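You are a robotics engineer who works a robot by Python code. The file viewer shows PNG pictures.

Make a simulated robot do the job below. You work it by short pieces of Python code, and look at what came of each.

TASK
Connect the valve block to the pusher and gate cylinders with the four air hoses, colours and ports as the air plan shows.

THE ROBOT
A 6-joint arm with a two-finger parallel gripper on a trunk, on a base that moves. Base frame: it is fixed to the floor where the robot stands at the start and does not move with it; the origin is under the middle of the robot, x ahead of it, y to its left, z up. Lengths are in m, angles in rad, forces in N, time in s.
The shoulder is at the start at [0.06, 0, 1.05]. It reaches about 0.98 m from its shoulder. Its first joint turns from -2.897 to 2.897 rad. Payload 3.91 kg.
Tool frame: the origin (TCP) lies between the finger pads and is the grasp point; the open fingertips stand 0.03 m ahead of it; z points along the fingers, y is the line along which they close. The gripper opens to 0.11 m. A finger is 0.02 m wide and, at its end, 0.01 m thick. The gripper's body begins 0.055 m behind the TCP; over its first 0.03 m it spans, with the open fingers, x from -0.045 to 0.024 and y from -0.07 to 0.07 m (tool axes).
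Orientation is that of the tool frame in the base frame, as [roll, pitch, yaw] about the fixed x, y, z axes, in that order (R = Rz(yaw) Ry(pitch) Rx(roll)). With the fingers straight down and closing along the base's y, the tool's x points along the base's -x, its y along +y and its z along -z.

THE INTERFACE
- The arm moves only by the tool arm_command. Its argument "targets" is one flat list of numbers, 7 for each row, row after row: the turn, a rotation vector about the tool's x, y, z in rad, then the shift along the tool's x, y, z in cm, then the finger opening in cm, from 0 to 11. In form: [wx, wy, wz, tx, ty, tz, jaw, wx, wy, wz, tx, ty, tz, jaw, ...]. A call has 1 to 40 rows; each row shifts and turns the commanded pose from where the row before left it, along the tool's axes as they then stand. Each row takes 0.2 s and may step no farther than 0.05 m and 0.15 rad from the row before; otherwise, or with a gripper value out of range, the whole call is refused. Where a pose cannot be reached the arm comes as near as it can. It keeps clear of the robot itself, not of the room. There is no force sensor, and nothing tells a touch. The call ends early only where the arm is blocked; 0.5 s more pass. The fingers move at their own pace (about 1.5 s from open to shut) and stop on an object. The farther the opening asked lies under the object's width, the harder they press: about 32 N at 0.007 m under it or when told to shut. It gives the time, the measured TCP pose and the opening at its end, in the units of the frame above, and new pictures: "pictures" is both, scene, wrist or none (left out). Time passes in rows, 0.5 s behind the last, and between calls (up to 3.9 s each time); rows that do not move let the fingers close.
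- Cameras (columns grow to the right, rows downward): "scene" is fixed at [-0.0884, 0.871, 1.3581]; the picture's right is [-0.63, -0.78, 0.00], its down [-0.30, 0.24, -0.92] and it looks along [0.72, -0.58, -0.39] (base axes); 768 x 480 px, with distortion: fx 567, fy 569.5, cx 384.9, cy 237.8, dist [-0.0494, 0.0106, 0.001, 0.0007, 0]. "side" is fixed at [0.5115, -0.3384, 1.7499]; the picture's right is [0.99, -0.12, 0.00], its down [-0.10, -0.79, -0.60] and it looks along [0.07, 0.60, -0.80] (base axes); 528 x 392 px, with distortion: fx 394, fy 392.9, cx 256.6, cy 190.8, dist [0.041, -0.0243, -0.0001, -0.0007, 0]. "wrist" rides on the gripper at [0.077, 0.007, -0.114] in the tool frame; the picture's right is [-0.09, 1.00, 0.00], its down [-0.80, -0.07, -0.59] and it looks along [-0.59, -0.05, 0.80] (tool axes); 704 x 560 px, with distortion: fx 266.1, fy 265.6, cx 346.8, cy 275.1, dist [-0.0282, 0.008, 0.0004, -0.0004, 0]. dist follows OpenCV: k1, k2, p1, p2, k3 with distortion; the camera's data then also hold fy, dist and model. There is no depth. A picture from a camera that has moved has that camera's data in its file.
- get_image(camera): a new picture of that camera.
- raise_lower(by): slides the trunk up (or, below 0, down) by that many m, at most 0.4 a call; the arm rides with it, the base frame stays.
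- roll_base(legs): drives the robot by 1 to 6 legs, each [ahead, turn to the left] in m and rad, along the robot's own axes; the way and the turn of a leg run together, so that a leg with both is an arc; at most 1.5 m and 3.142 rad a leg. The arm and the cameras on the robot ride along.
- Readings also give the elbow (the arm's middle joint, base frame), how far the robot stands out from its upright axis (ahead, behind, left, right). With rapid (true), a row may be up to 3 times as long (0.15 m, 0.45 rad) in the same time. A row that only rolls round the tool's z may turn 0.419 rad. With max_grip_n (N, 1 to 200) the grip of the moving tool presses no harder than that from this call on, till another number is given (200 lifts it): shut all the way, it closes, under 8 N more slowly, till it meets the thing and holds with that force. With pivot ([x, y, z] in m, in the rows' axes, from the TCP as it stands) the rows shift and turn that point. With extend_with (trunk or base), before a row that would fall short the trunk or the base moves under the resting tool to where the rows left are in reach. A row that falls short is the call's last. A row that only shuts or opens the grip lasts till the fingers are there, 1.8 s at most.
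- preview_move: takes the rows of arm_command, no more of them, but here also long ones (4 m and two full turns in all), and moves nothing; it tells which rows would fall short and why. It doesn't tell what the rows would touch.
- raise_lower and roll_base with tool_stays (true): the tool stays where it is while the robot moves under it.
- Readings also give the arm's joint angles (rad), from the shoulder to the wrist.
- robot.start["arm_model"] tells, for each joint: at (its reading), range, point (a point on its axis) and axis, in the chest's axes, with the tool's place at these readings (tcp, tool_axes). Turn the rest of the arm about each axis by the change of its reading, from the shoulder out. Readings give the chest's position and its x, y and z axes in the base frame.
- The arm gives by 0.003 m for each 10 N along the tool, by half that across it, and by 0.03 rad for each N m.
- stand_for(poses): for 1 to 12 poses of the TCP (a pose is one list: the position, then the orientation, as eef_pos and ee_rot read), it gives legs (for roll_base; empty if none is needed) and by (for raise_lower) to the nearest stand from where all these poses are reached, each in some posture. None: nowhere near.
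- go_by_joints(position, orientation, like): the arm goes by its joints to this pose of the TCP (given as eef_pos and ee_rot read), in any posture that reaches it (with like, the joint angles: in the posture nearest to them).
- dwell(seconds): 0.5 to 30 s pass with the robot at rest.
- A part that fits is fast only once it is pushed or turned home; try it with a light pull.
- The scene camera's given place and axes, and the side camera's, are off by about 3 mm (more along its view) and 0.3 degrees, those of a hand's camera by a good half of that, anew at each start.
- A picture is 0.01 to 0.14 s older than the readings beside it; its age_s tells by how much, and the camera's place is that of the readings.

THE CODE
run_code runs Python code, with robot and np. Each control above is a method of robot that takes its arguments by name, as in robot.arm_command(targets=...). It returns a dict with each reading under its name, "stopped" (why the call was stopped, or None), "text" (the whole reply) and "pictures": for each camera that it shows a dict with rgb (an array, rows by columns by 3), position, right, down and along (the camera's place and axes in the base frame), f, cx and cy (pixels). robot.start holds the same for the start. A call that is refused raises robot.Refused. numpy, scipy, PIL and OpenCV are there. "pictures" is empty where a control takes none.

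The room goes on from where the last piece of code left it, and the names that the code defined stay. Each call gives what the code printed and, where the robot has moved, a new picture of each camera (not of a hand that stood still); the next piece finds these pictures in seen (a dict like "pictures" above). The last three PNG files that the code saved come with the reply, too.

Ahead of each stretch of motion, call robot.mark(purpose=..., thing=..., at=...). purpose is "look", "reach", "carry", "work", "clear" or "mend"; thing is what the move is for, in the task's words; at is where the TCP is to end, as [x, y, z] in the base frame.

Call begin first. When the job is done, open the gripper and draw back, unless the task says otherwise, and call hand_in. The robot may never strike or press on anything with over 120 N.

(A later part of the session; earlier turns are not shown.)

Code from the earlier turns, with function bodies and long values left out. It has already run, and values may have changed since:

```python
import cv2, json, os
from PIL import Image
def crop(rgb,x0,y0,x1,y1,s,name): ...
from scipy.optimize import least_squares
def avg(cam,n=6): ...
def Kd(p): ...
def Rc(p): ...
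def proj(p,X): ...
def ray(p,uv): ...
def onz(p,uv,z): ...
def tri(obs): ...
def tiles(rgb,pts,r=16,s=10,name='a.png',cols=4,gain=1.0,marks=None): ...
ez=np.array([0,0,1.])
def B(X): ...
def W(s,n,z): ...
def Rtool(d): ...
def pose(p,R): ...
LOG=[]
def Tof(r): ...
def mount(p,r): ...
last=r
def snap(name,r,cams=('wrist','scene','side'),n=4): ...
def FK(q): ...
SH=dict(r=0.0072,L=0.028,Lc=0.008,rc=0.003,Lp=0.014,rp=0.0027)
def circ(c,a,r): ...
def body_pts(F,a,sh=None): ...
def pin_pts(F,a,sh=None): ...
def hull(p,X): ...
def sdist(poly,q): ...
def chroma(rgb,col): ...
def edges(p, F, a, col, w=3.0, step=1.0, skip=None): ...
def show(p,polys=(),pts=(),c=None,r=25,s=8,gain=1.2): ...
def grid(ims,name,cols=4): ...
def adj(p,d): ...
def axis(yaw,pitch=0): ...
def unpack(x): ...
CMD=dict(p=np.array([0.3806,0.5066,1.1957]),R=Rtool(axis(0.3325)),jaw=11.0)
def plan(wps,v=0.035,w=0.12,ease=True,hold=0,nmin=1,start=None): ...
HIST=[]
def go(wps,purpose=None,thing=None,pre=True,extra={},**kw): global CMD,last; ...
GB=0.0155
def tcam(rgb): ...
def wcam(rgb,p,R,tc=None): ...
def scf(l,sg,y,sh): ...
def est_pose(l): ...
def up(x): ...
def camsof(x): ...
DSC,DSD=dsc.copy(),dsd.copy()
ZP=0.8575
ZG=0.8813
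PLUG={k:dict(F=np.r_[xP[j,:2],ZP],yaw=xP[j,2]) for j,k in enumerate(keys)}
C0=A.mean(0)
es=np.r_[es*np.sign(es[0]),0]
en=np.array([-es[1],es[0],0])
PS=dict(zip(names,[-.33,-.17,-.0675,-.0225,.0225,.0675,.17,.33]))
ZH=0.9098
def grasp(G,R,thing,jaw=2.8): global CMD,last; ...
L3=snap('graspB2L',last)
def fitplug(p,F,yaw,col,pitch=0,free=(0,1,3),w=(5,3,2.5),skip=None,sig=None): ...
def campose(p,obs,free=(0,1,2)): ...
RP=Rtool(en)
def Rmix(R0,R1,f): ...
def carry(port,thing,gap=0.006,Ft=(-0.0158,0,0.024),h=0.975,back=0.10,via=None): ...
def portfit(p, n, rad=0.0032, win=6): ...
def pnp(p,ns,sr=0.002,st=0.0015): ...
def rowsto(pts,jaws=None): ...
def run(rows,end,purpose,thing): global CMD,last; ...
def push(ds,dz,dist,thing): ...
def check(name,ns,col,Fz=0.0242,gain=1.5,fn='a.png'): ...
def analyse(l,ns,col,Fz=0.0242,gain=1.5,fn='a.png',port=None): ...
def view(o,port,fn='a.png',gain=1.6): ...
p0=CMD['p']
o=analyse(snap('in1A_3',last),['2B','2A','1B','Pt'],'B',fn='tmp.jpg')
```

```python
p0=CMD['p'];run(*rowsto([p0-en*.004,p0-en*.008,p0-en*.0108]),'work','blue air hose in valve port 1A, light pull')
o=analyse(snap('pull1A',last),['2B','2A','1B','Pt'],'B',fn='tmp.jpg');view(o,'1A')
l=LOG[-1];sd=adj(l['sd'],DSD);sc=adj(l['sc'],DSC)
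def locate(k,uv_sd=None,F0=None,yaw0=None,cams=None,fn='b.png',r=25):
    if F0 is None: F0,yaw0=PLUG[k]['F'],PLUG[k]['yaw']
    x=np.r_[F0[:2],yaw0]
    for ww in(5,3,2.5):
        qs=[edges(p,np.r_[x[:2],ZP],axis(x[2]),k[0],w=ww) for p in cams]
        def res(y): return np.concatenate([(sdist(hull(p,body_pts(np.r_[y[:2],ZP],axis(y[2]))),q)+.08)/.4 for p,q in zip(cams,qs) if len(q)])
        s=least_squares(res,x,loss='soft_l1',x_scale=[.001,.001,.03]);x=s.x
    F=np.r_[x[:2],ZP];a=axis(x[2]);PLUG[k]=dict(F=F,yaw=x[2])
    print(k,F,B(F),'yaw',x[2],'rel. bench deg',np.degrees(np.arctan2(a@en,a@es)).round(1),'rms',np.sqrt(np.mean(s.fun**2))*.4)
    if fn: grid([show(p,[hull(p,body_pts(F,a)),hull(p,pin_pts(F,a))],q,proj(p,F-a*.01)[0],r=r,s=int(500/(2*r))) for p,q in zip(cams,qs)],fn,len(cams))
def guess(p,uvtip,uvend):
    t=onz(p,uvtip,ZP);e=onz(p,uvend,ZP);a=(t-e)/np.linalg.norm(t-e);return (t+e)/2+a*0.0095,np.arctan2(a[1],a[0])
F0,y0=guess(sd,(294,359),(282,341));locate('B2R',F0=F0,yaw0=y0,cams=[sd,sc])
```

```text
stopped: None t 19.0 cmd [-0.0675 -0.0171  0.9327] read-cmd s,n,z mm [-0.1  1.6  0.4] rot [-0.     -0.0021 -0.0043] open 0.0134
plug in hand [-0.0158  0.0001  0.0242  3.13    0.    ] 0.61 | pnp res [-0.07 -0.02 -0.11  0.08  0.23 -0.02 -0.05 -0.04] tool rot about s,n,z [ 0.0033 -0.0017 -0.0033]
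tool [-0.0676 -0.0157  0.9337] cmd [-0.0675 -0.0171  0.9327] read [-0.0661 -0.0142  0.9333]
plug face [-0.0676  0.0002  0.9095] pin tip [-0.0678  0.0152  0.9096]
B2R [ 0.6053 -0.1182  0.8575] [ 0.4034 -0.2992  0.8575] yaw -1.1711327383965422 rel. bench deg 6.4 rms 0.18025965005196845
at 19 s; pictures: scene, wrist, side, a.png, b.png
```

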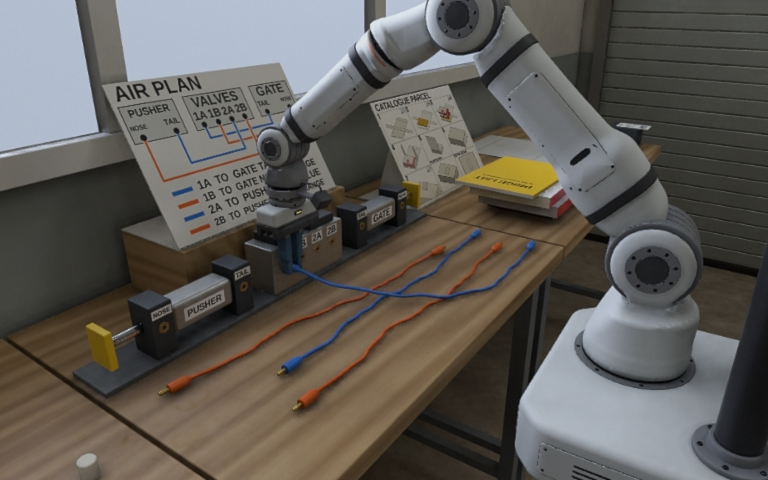

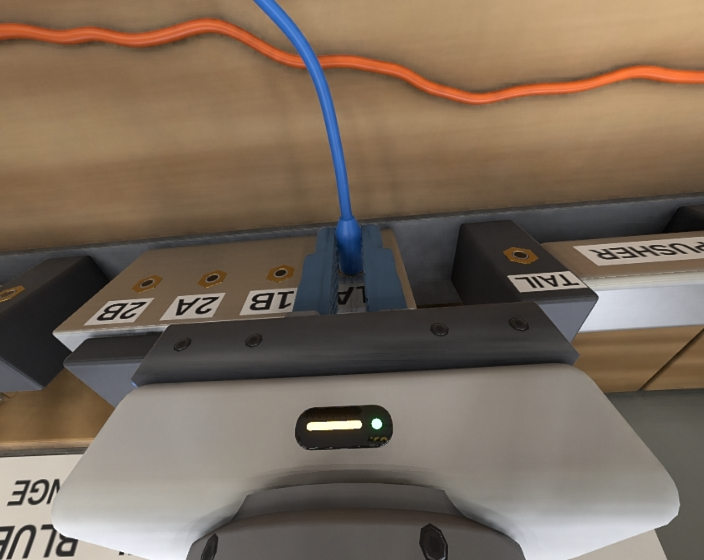

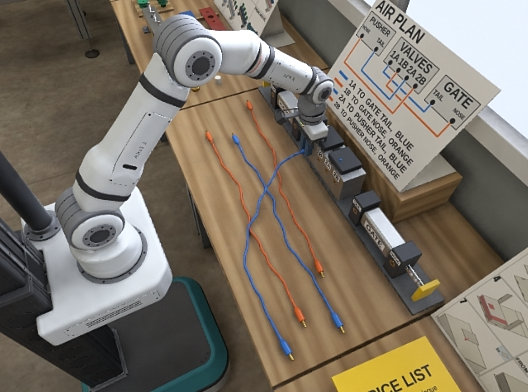

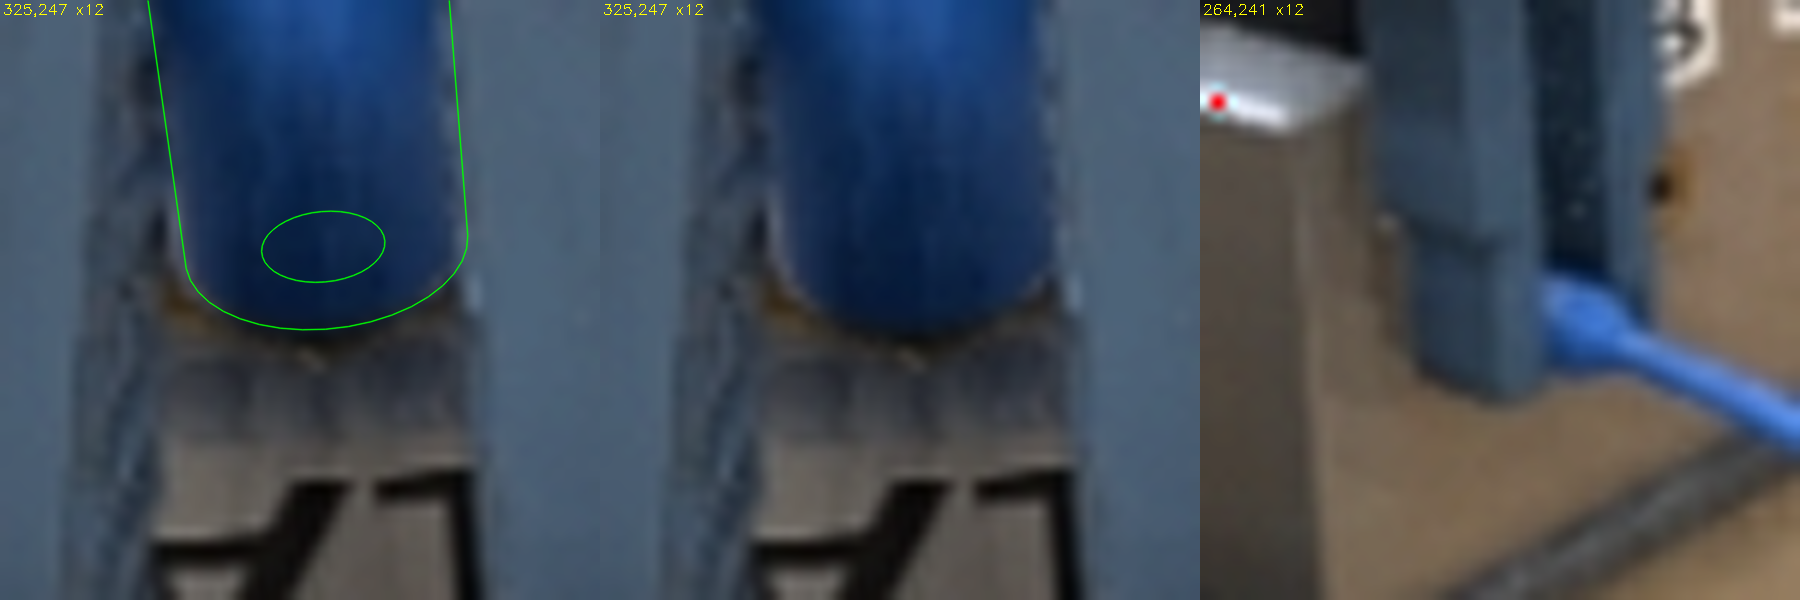

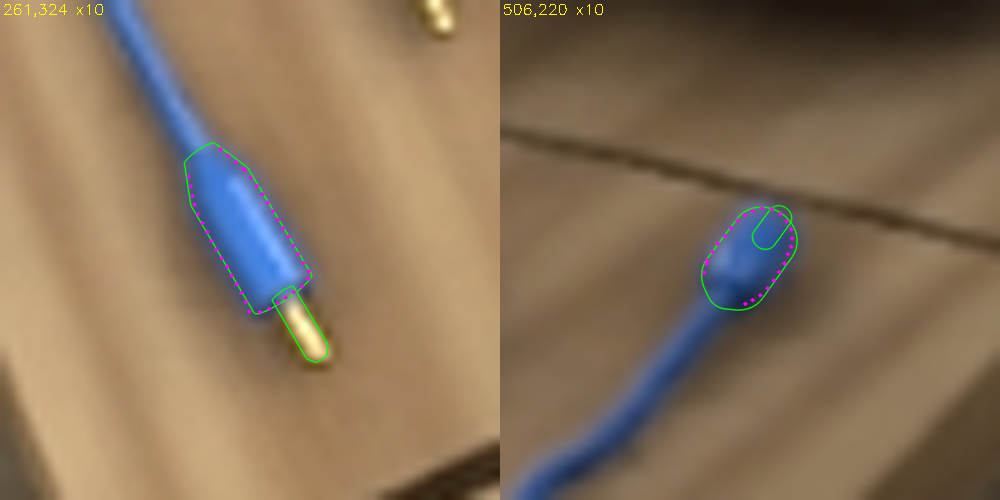

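```python
for a_,b_ in [((457,181),(426,336)),((528,197),(332,377))]:
    X,e=tri([(sc,a_),(sd,b_)]);print('book',B(X),e)
def release_and_hover(k,thing,jaw=3.2,hov=0.035,h=0.99,R=None,G=None,jaw2=3.4):
    global CMD
    p0=CMD['p'];R0=CMD['R'];b0=B(p0)
    rows,end=rowsto([p0],[jaw]);run(rows,end,'clear',thing[0])
    a=axis(PLUG[k]['yaw'])
    if G is None: G=PLUG[k]['F']-a*GB;G[2]=ZG
    if R is None: R=Rtool(a)
    bg=B(G)
    w1=(W(b0[0],b0[1]-0.008,b0[2]+0.03),R0,jaw)
    w2=(W(b0[0]+.3*(bg[0]-b0[0]),min(b0[1]+.4*(bg[1]-b0[1]),-0.07),h),Rmix(R0,R,.3),jaw2)
    w3=(G-R[:,2]*hov,R,jaw2)
    return go([w1,w2,w3],'reach',thing[1],v=0.04,w=0.135)
r=release_and_hover('B2R',('blue air hose in valve port 1A','blue air hose, other plug'))
def refine(k,name):
    l=snap(name,last);p=wcam(l['wr']['rgb'],CMD['p'],CMD['R']);old=dict(PLUG[k])
    locate(k,cams=[p],r=45);print('change mm',(PLUG[k]['F']-old['F'])*1000,'yaw',PLUG[k]['yaw']-old['yaw'],'read-cmd',(est_pose(l)[0]-CMD['p'])*1000);return l
l=refine('B2R','hoverB2R')
```

```text
book [ 0.5005 -0.0513  0.9358] [array([-1.37, -0.82]), array([-1.36,  1.5 ])]
book [ 0.4894 -0.2525  0.9318] [array([1.47, 0.54]), array([ 1.39, -1.34])]
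stopped: None t 19.8 cmd [-0.0675 -0.0171  0.9327] read-cmd s,n,z mm [ 0.7 -0.1  1.2] rot [-0.0069  0.0001 -0.0013] open 0.0325
preview: every row is in reach
17 rows; stopped: None t 23.7 cmd [ 0.5993 -0.1039  0.9163] read-cmd mm [-1.3056  0.9451  0.7   ] rot [-0.0044 -0.0025 -0.0005] open 0.0337 q [0.93, 0.452, 0.0, 2.039, -0.003, 0.649, 0.574] chest z 1.0489
B2R [ 0.6067 -0.1197  0.8575] [ 0.4052 -0.2983  0.8575] yaw -1.181103570399144 rel. bench deg 5.8 rms 0.11822605370805753
change mm [ 1.405  -1.5152  0.    ] yaw -0.009970832002601737 read-cmd [-0.059   0.9951  0.8374]
at 24 s; pictures: scene, wrist, side, b.png
```

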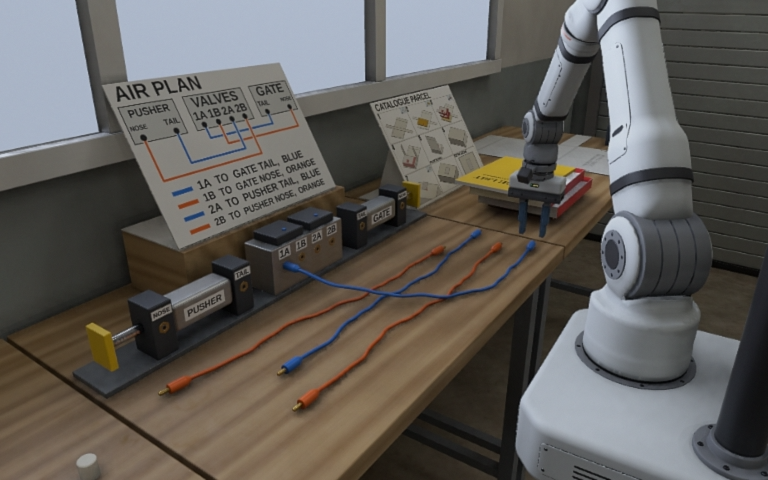

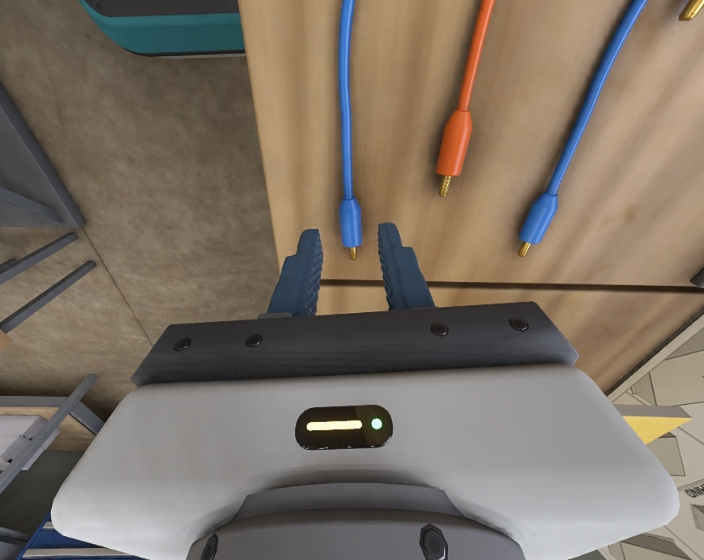

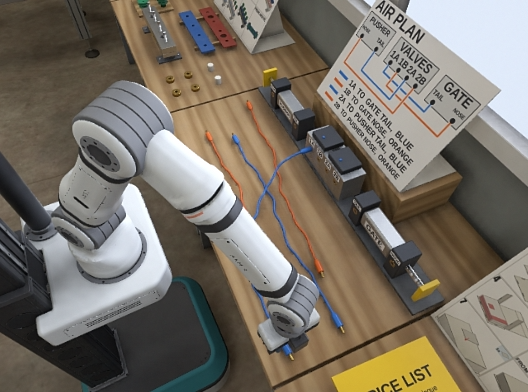

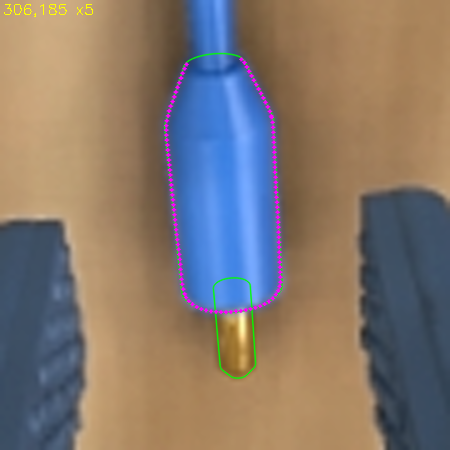

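```python
def others(l,ks):
    p=wcam(l['wr']['rgb'],CMD['p'],CMD['R'])
    d=campose(p,[(PLUG[k]['F'],axis(PLUG[k]['yaw']),k[0]) for k in ks],range(6));print('cam offset',d);return d
d=others(l,['O2R','B1R'])
a=axis(PLUG['B2R']['yaw']);G=PLUG['B2R']['F']-a*GB;G[2]=ZG-0.0006
grasp(G,Rtool(a),'blue air hose, other plug')
def inhand(name,col,ks=(),Fz=0.0242):
    l=snap(name,last,cams=('wrist',));pt=tcam(l['wr']['rgb'])
    if ks: others(l,ks)
    x_,q,e=fitplug(pt,np.array([-GB,0,Fz]),np.pi,col);print('in hand',x_,e,'read-cmd',(est_pose(l)[0]-CMD['p'])*1000)
    F,a=x_[:3],axis(x_[3],x_[4])
    grid([show(pt,[hull(pt,body_pts(F,a)),hull(pt,pin_pts(F,a))],q,(350,255),r=45,s=8,gain=1.5),show(tcam(L3['wr']['rgb']),[hull(pt,body_pts(F,a))],[],(350,255),r=45,s=8,gain=1.5)],'a.png',2)
    return F
Fh=inhand('graspB2R','B',['O2R','B1R'])
```

```text
cam offset [-0.0019  0.002   0.0005 -0.0015 -0.0006  0.0045]
stopped: None cmd [ 0.6009 -0.1054  0.8807] read-cmd mm [-0.2532 -0.7991  1.5   ] rot [-0.0006  0.0015 -0.0015] open 0.0136
cam offset [-0.0009  0.001   0.001  -0.0018  0.002   0.0009]
in hand [-0.0146 -0.0003  0.0242  3.1504  0.    ] 0.7157133225050303 read-cmd [-0.2416 -1.8728  1.4369]
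at 26 s; pictures: scene, wrist, side, a.png
```

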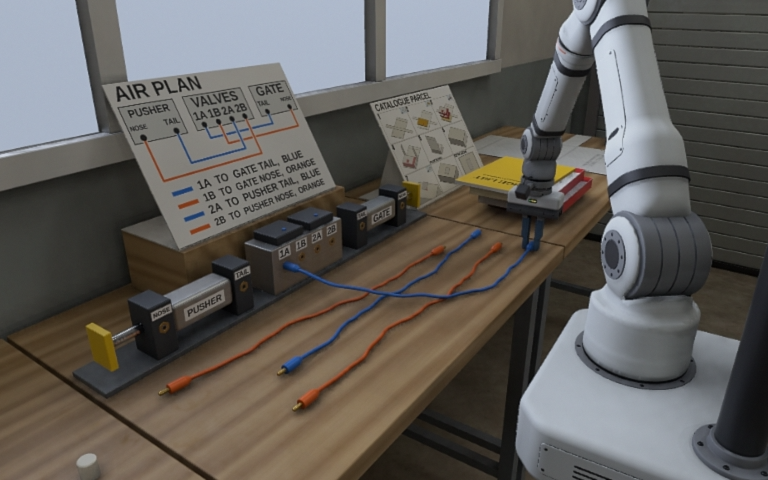

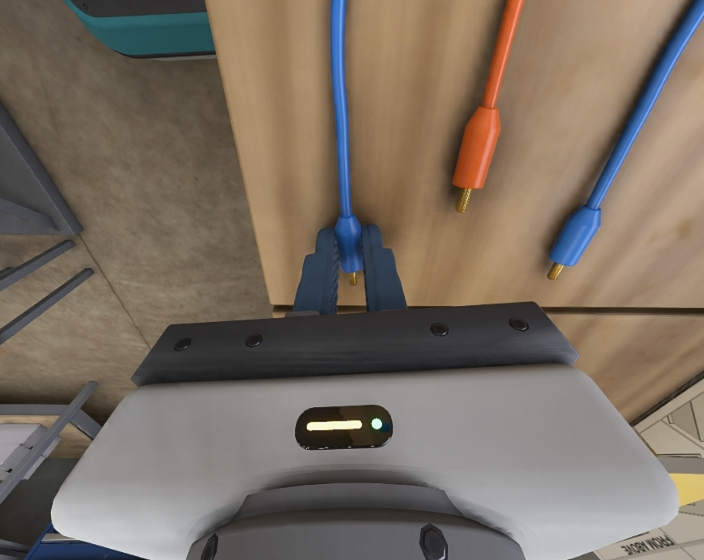

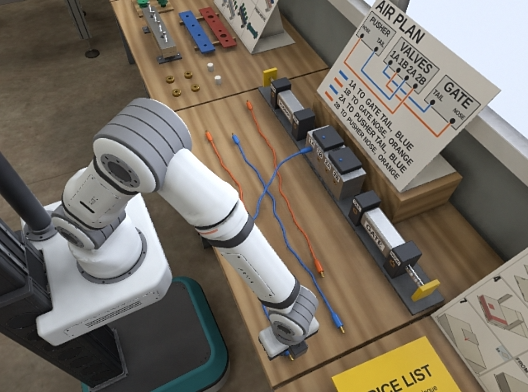

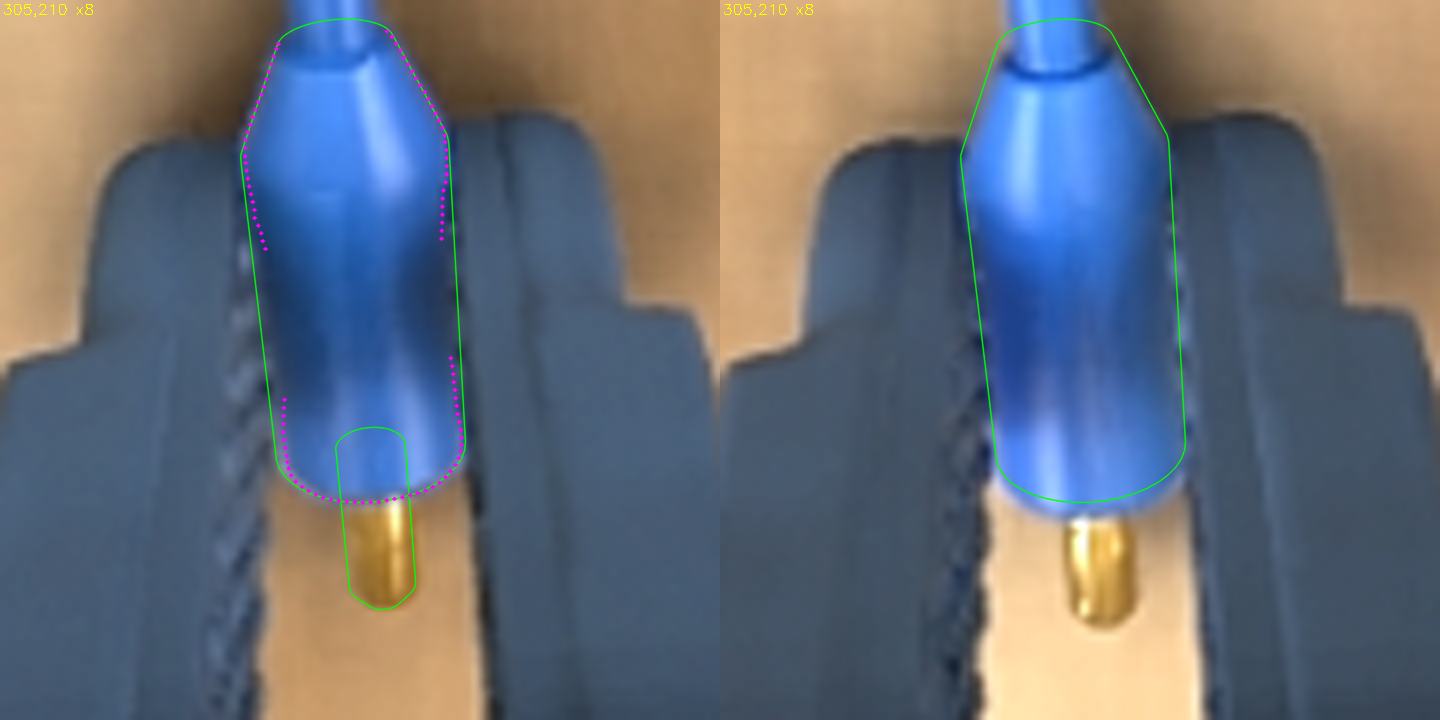

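```python
def carry(port,thing,Fx,mids,gap=0.006,zc=0.9327):
    # mids: (s,n,z,share of the turn)
    R0=CMD['R'];b0=B(CMD['p'])
    T=W(PS[port],-(gap+SH['Lp'])+Fx+0.001,zc);bt=B(T)
    m0=mids[0]
    w=[(W(b0[0]+.04*(m0[0]-b0[0]),b0[1]+.04*(m0[1]-b0[1]),b0[2]+0.035),Rmix(R0,RP,0.02),0)]
    w+=[(W(*m[:3]),Rmix(R0,RP,m[3]),0) for m in mids]
    w+=[(W(bt[0],bt[1]-0.02,bt[2]+0.012),RP,0),(T,RP,0)]
    return go(w,'carry',thing,v=0.03)
def pre(name,port,ns,col,Fz=0.0242):
    o=analyse(snap(name,last),ns,col,Fz=Fz,fn='tmp.jpg');view(o,port)
    tip=B(o['t']+o['R']@(np.array([o['F'][0]-SH['Lp'],0,Fz])));print('tip error mm s,n,z',(tip-[PS[port],0,ZH])*1000);o['err']=tip-[PS[port],0,ZH];return o
r=carry('Gt','blue air hose to gate tail port',Fh[0],[(0.31,-0.15,0.965,0.5)])
o=pre('preGt','Gt',['Gn','Gt','2B','2A','1B'],'B')
```

```text
preview: every row is in reach
17 rows; stopped: None t 29.4 cmd [0.7928 0.1807 0.9327] read-cmd mm [-1.247   1.1881  1.1   ] rot [ 0.0003 -0.003  -0.0003] open 0.0136 q [0.293, 0.639, 0.0, 1.632, 0.0, 0.869, -0.25] chest z 1.0489
plug in hand [-0.0146 -0.0002  0.0242  3.1462  0.    ] 0.7 | pnp res [ 0.02  0.01 -0.06  0.02  0.06 -0.01 -0.01 -0.08 -0.01  0.05] tool rot about s,n,z [ 0.0018 -0.001  -0.0001]
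tool [ 0.1698 -0.0353  0.934 ] cmd [ 0.17   -0.0346  0.9327] read [ 0.1698 -0.0348  0.9338]
plug face [ 0.17   -0.0206  0.9099] pin tip [ 0.1701 -0.0056  0.9099]
tip error mm s,n,z [-0.1508 -5.6156  0.0815]
at 29 s; pictures: scene, wrist, side, a.png
```

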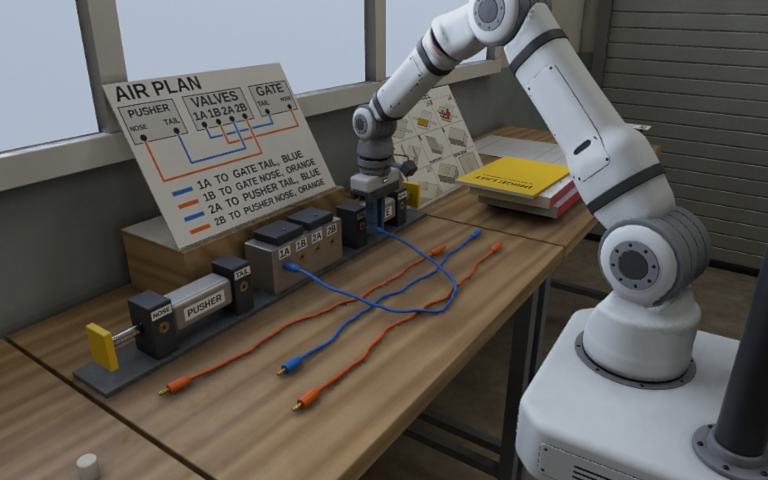

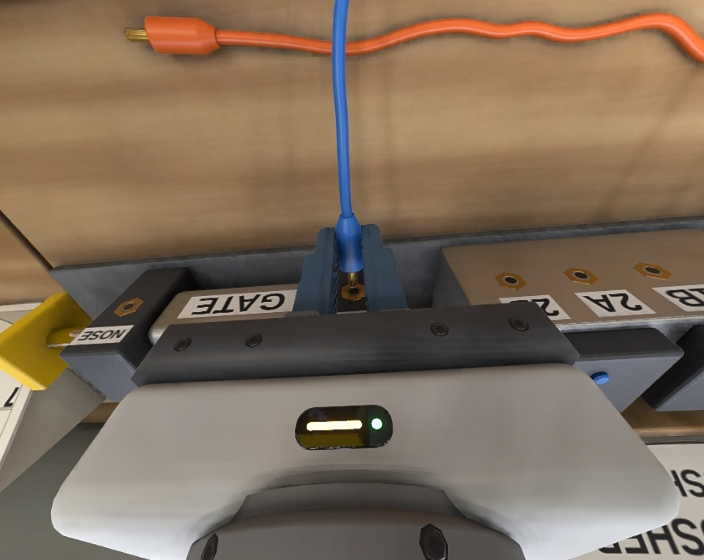

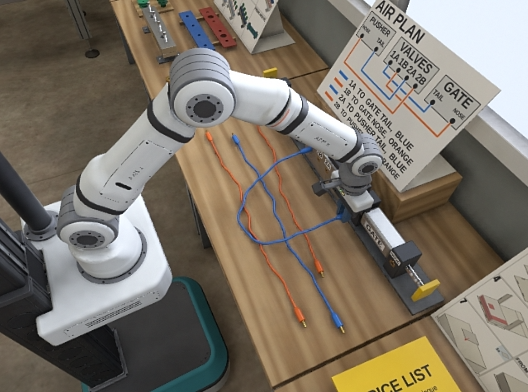

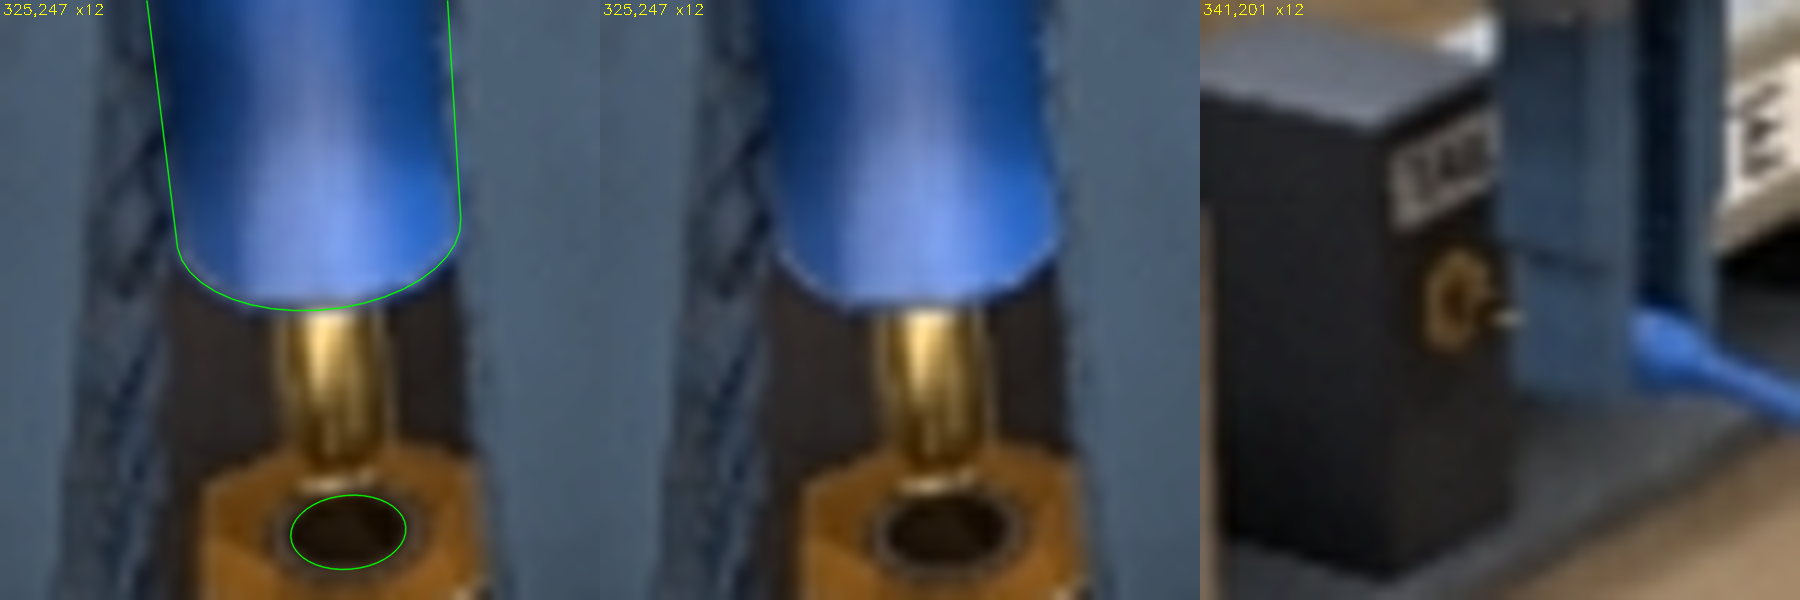

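```python
def home(o,port,thing,ns,col,over=0.008,Fz=0.0242):
    e=o['err'];push(-e[0],-e[2],-e[1]+SH['Lp']+0.0005+over,thing)
    o2=analyse(snap('in'+port,last),ns,col,Fz=Fz,fn='tmp.jpg');view(o2,port);return o2
def pull(port,thing,ns,col,Fz=0.0242,d=0.0108):
    p0=CMD['p'];run(*rowsto([p0-en*.004,p0-en*.008,p0-en*d]),'work',thing+', light pull')
    o2=analyse(snap('pull'+port,last),ns,col,Fz=Fz,fn='tmp.jpg');view(o2,port);return o2
o2=home(o,'Gt','blue air hose into gate tail port',['Gn','2B','2A','1B'],'B')
```

```text
stopped: None t 31.6 cmd [ 0.1702 -0.0054  0.9326] read-cmd s,n,z mm [-1.2 -9.2  2.5] rot [-0.0025  0.0139  0.0007] open 0.0136
plug in hand [-0.0142 -0.001   0.0242  3.1743  0.    ] 0.67 | pnp res [-0.01  0.02  0.05  0.06  0.   -0.11 -0.04  0.02] tool rot about s,n,z [-0.0158  0.0007  0.0002]
tool [ 0.17   -0.0143  0.935 ] cmd [ 0.1702 -0.0054  0.9326] read [ 0.1706 -0.014   0.9356]
plug face [ 0.1709 -0.0005  0.9106] pin tip [0.1714 0.0145 0.9104]
at 32 s; pictures: scene, wrist, side, a.png
```

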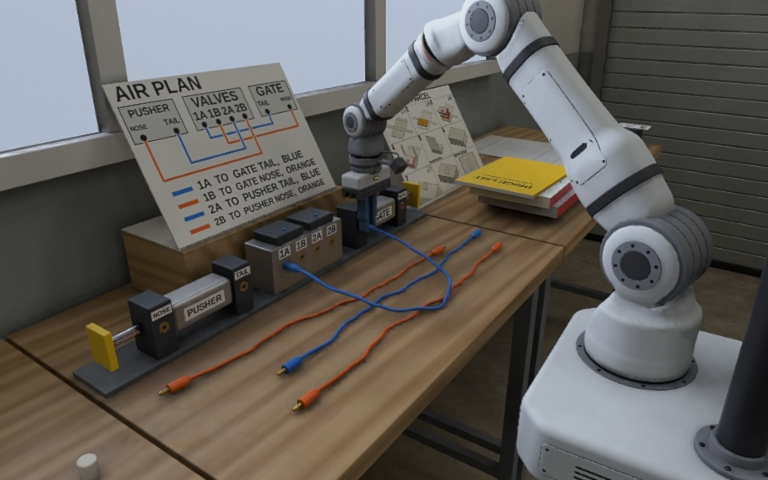

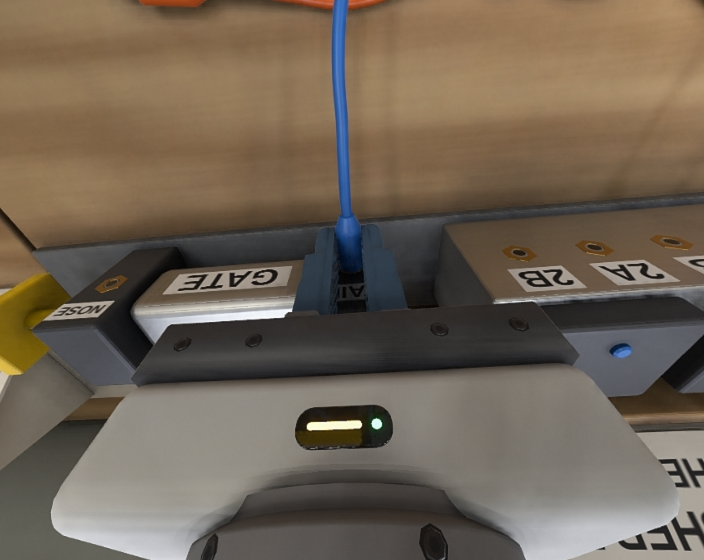

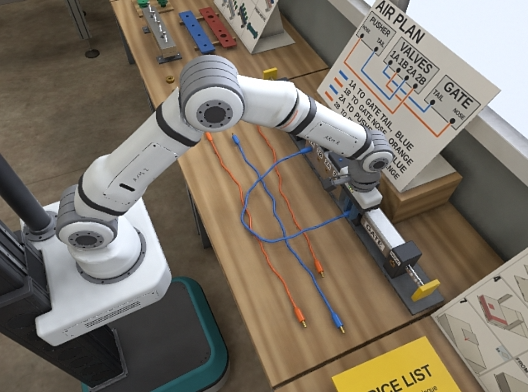

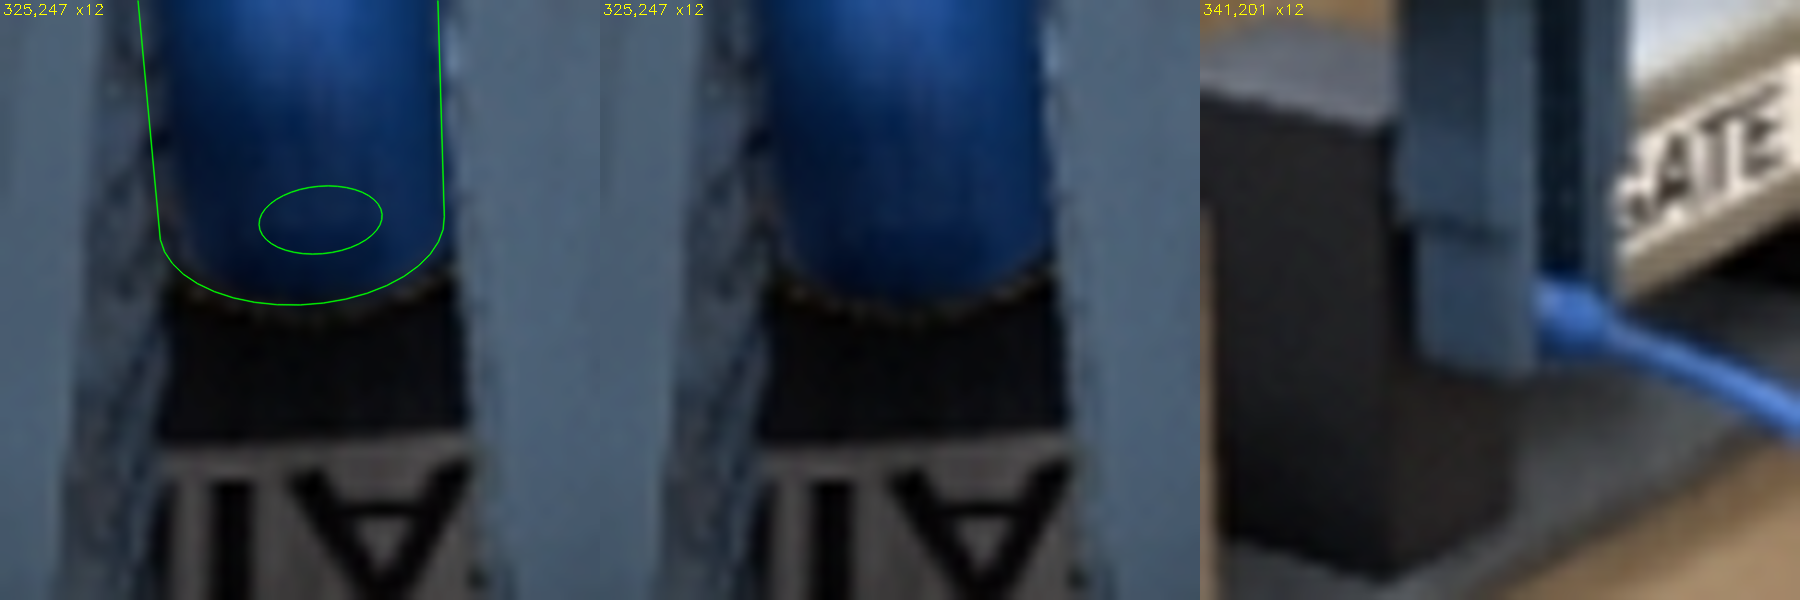

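```python
o3=pull('Gt','blue air hose in gate tail port',['Gn','2B','2A','1B'],'B')
l=LOG[-1];sd=adj(l['sd'],DSD);sc=adj(l['sc'],DSC)
for k in ['O1R','O2R','B1L','O2L','O1L','B1R']:
    old=PLUG[k]['F'].copy();locate(k,cams=[sd,sc] if k[-1]=='R' else [sc]);print('   moved mm',(PLUG[k]['F']-old)*1000)
```

```text
stopped: None t 32.4 cmd [ 0.1702 -0.0162  0.9326] read-cmd s,n,z mm [-1.3  1.1  2. ] rot [ 0.0002 -0.0062 -0.0003] open 0.0136
plug in hand [-0.0143 -0.0002  0.0242  3.1449  0.    ] 0.68 | pnp res [-0.01  0.01  0.08  0.06 -0.06 -0.11 -0.01  0.03] tool rot about s,n,z [ 0.0046 -0.0013 -0.0002]
tool [ 0.1698 -0.0148  0.9346] cmd [ 0.1702 -0.0162  0.9326] read [ 0.1703 -0.0142  0.9349]
plug face [ 0.17   -0.0004  0.9104] pin tip [0.1701 0.0146 0.9105]
O1R [0.7145 0.0598 0.8575] [ 0.2637 -0.144   0.8575] yaw -1.3792086438944076 rel. bench deg -5.5 rms 0.24247348414495826
   moved mm [0.1224 0.3763 0.    ]
O2R [ 0.6469 -0.053   0.8575] [ 0.3527 -0.2409  0.8575] yaw -1.2653874470439193 rel. bench deg 1.0 rms 0.30378460669720253
   moved mm [ 0.2806 -0.7016  0.    ]
B1L [0.5447 0.5463 0.8575] [-0.2509 -0.1687  0.8575] yaw 1.8696106191578632 rel. bench deg -179.4 rms 0.1409493633958467
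   moved mm [-0.1155  0.1509  0.    ]
O2L [0.4623 0.569  0.8575] [-0.2961 -0.2413  0.8575] yaw 1.8629440023261647 rel. bench deg -179.8 rms 0.14425003430914696
   moved mm [-0.3489  0.2184  0.    ]
O1L [0.6061 0.6976 0.8575] [-0.3787 -0.0668  0.8575] yaw 1.7566379099120575 rel. bench deg 174.2 rms 0.4146843864257088
   moved mm [-0.2818  0.0317  0.    ]
B1R [ 0.7283 -0.0746  0.8575] [ 0.3965 -0.169   0.8575] yaw -1.2782682256076023 rel. bench deg 0.3 rms 0.20622815611213535
   moved mm [0.021  0.1571 0.    ]
at 32 s; pictures: scene, wrist, side, a.png, b.png
```

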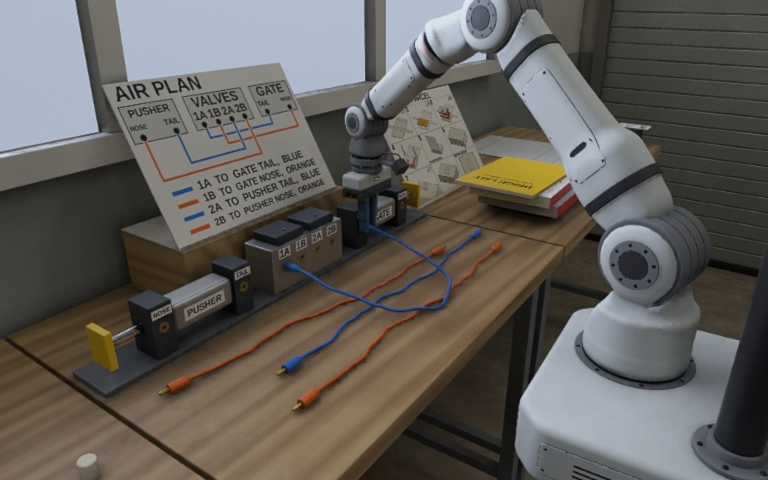

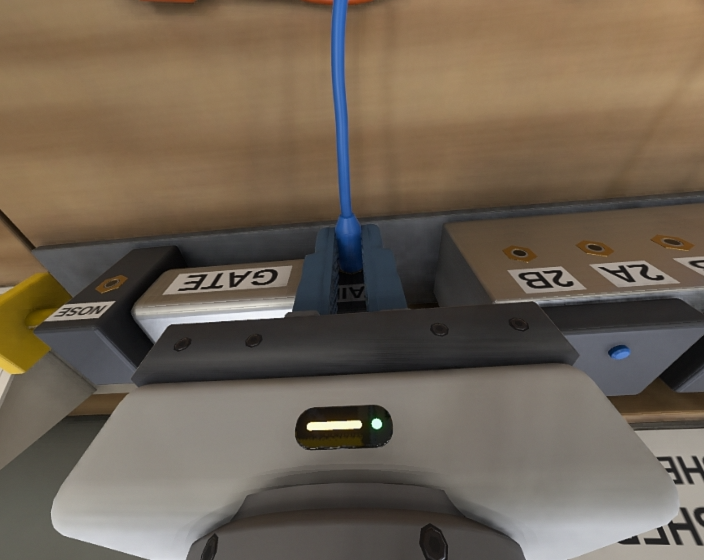

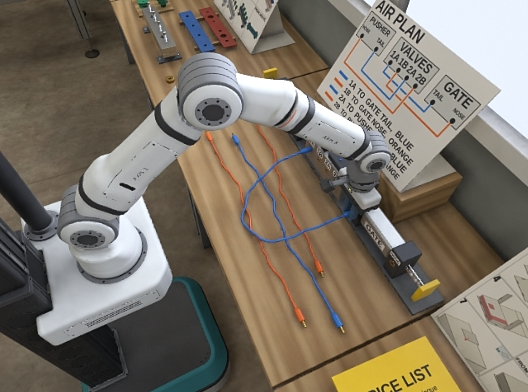

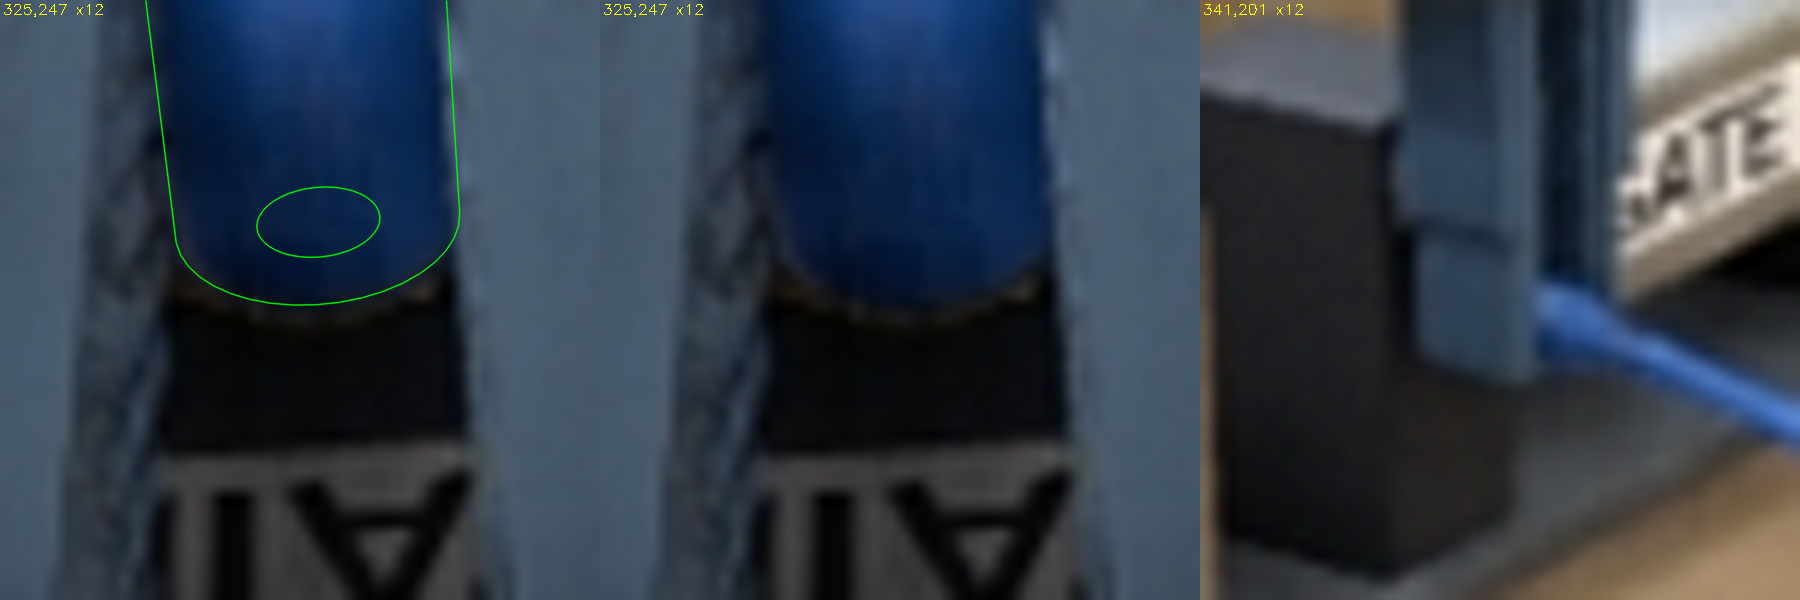

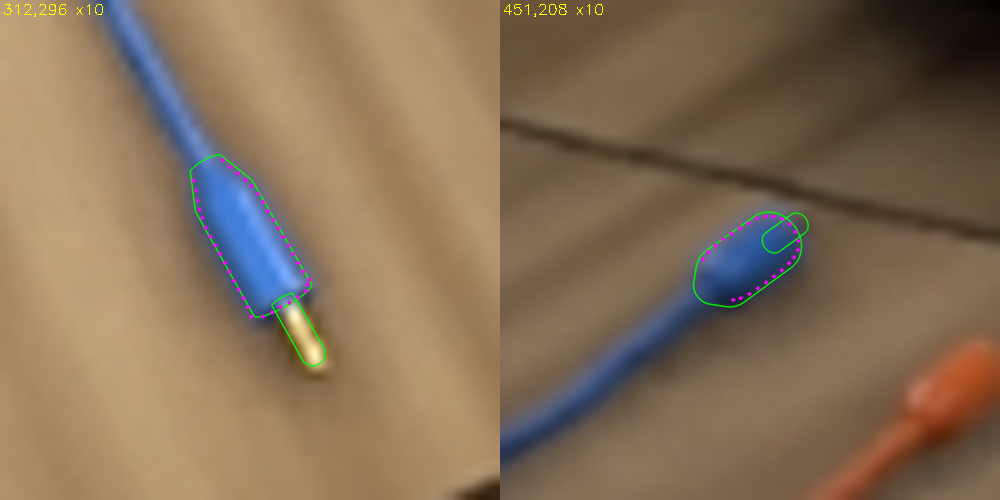

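```python
def release_and_hover(k,thing,mids=None,jaw=3.2,hov=0.035,h=0.99,R=None,G=None,jaw2=3.4):
    global CMD
    p0=CMD['p'];R0=CMD['R'];b0=B(p0)
    rows,end=rowsto([p0],[jaw]);run(rows,end,'clear',thing[0])
    a=axis(PLUG[k]['yaw'])
    if G is None: G=PLUG[k]['F']-a*GB;G[2]=ZG
    if R is None: R=Rtool(a)
    bg=B(G)
    w=[(W(b0[0],b0[1]-0.006,b0[2]+0.03),R0,jaw)]
    if mids is None: mids=[(b0[0]+.3*(bg[0]-b0[0]),min(b0[1]+.4*(bg[1]-b0[1]),-0.07),h,.3),(b0[0]+.85*(bg[0]-b0[0]),b0[1]+.9*(bg[1]-b0[1]),0.955,.88)]
    w+=[(W(*m[:3]),Rmix(R0,R,m[3]),jaw2) for m in mids]
    w+=[(G-R[:,2]*hov,R,jaw2)]
    return go(w,'reach',thing[1],v=0.04,w=0.135)
r=release_and_hover('O2L',('blue air hose in gate tail port','orange air hose, left plug'))
l=refine('O2L','hoverO2L');d=others(l,['B1L','O1L'])
```

```text
stopped: None t 33.1 cmd [ 0.1702 -0.0162  0.9326] read-cmd s,n,z mm [ 0.9 -1.6 -0.2] rot [-0.0048 -0.0035 -0.0003] open 0.0314
preview: every row is in reach
16 rows; stopped: None t 36.8 cmd [0.4667 0.5541 0.9163] read-cmd mm [-1.1193  1.3883  0.9   ] rot [-0.0008 -0.0009 -0.0004] open 0.034 q [-0.677, 0.463, 0.0, 2.019, -0.002, 0.66, -0.852] chest z 1.0504
O2L [0.463  0.5689 0.8575] [-0.2959 -0.2406  0.8575] yaw 1.8604397486098432 rel. bench deg -179.9 rms 0.17489467785925886
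change mm [ 0.7359 -0.0559  0.    ] yaw -0.0025042537163215695 read-cmd [-0.5245  0.4727  0.7109]
cam offset [-0.0007  0.0006  0.0004 -0.0049 -0.0019 -0.0005]
at 37 s; pictures: scene, wrist, side, b.png
```

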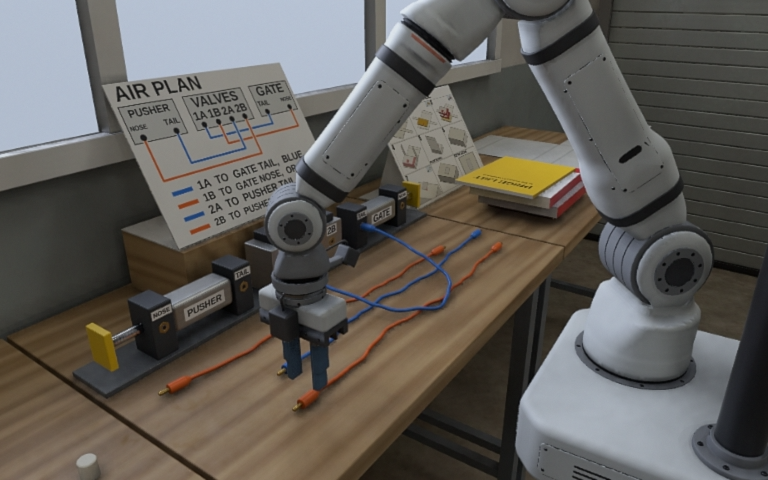

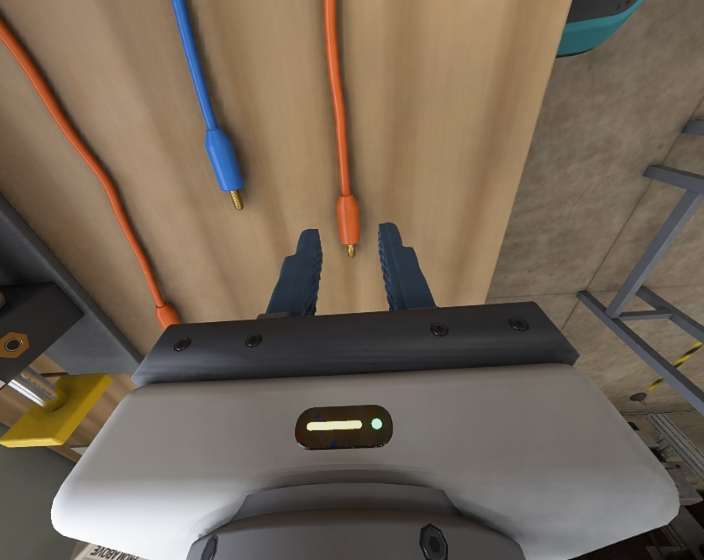

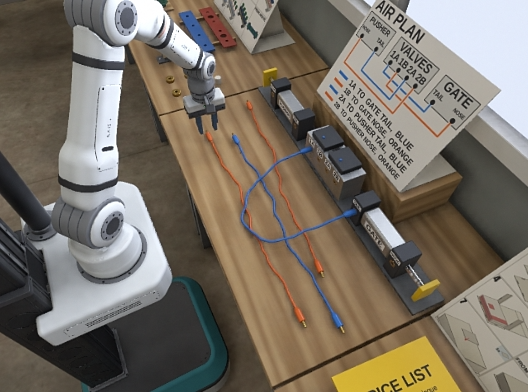

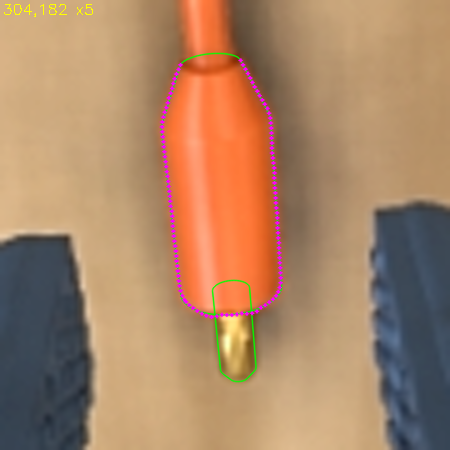

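```python
a=axis(PLUG['O2L']['yaw']);G=PLUG['O2L']['F']-a*GB;G[2]=ZG-0.0003
grasp(G,Rtool(a),'orange air hose, left plug')
Fh=inhand('graspO2L','O',['B1L'])
def top(p,z=0.854,s0=-0.55,s1=0.55,n0=-0.40,n1=0.05,k=1500):
    ss=np.arange(s0,s1,1/k);nn=np.arange(n1,n0,-1/k);Sg,Ng=np.meshgrid(ss,nn)
    X=np.array([C0[0],C0[1],0])+Sg[...,None]*es+Ng[...,None]*en+z*ez
    Y=(X-p['position'])@Rc(p).T;x=Y[...,0]/Y[...,2];y=Y[...,1]/Y[...,2];r2=x*x+y*y;k1,k2,p1,p2,_=p['dist'];f=1+k1*r2+k2*r2*r2
    u=p['f']*(x*f+2*p1*x*y+p2*(r2+2*x*x))+p['cx'];v=p['fy']*(y*f+p1*(r2+2*y*y)+2*p2*x*y)+p['cy']
    im=cv2.remap(p['rgb'],u.astype(np.float32),v.astype(np.float32),cv2.INTER_CUBIC)
    for s in np.arange(-.5,.55,.1):
        for n in np.arange(-.4,.01,.1):
            q=(int((s-s0)*k),int((n1-n)*k));cv2.drawMarker(im,q,(255,255,255),cv2.MARKER_CROSS,9,1)
            if abs(n+.3)<.01 or abs(s)<.01: cv2.putText(im,f'{s:.1f},{n:.1f}',(q[0]+3,q[1]-3),0,.4,(255,255,255),1)
    return im
def tops(l,fn='c.png'): Image.fromarray(np.vstack([top(adj(l['sd'],DSD)),top(adj(l['sc'],DSC))])).save(fn)
tops(l)
```

```text
stopped: None cmd [0.4674 0.554  0.881 ] read-cmd mm [-0.518  -0.0447  0.1   ] rot [-0.0002 -0.0028  0.0022] open 0.0132
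cam offset [ 0.0001 -0.0009  0.0001 -0.0013 -0.0003  0.0104]
in hand [-0.0167 -0.0003  0.0242  3.1464  0.    ] 0.4182627542353668 read-cmd [-0.5233 -0.3506  0.4342]
at 39 s; pictures: scene, wrist, side, a.png, c.png
```

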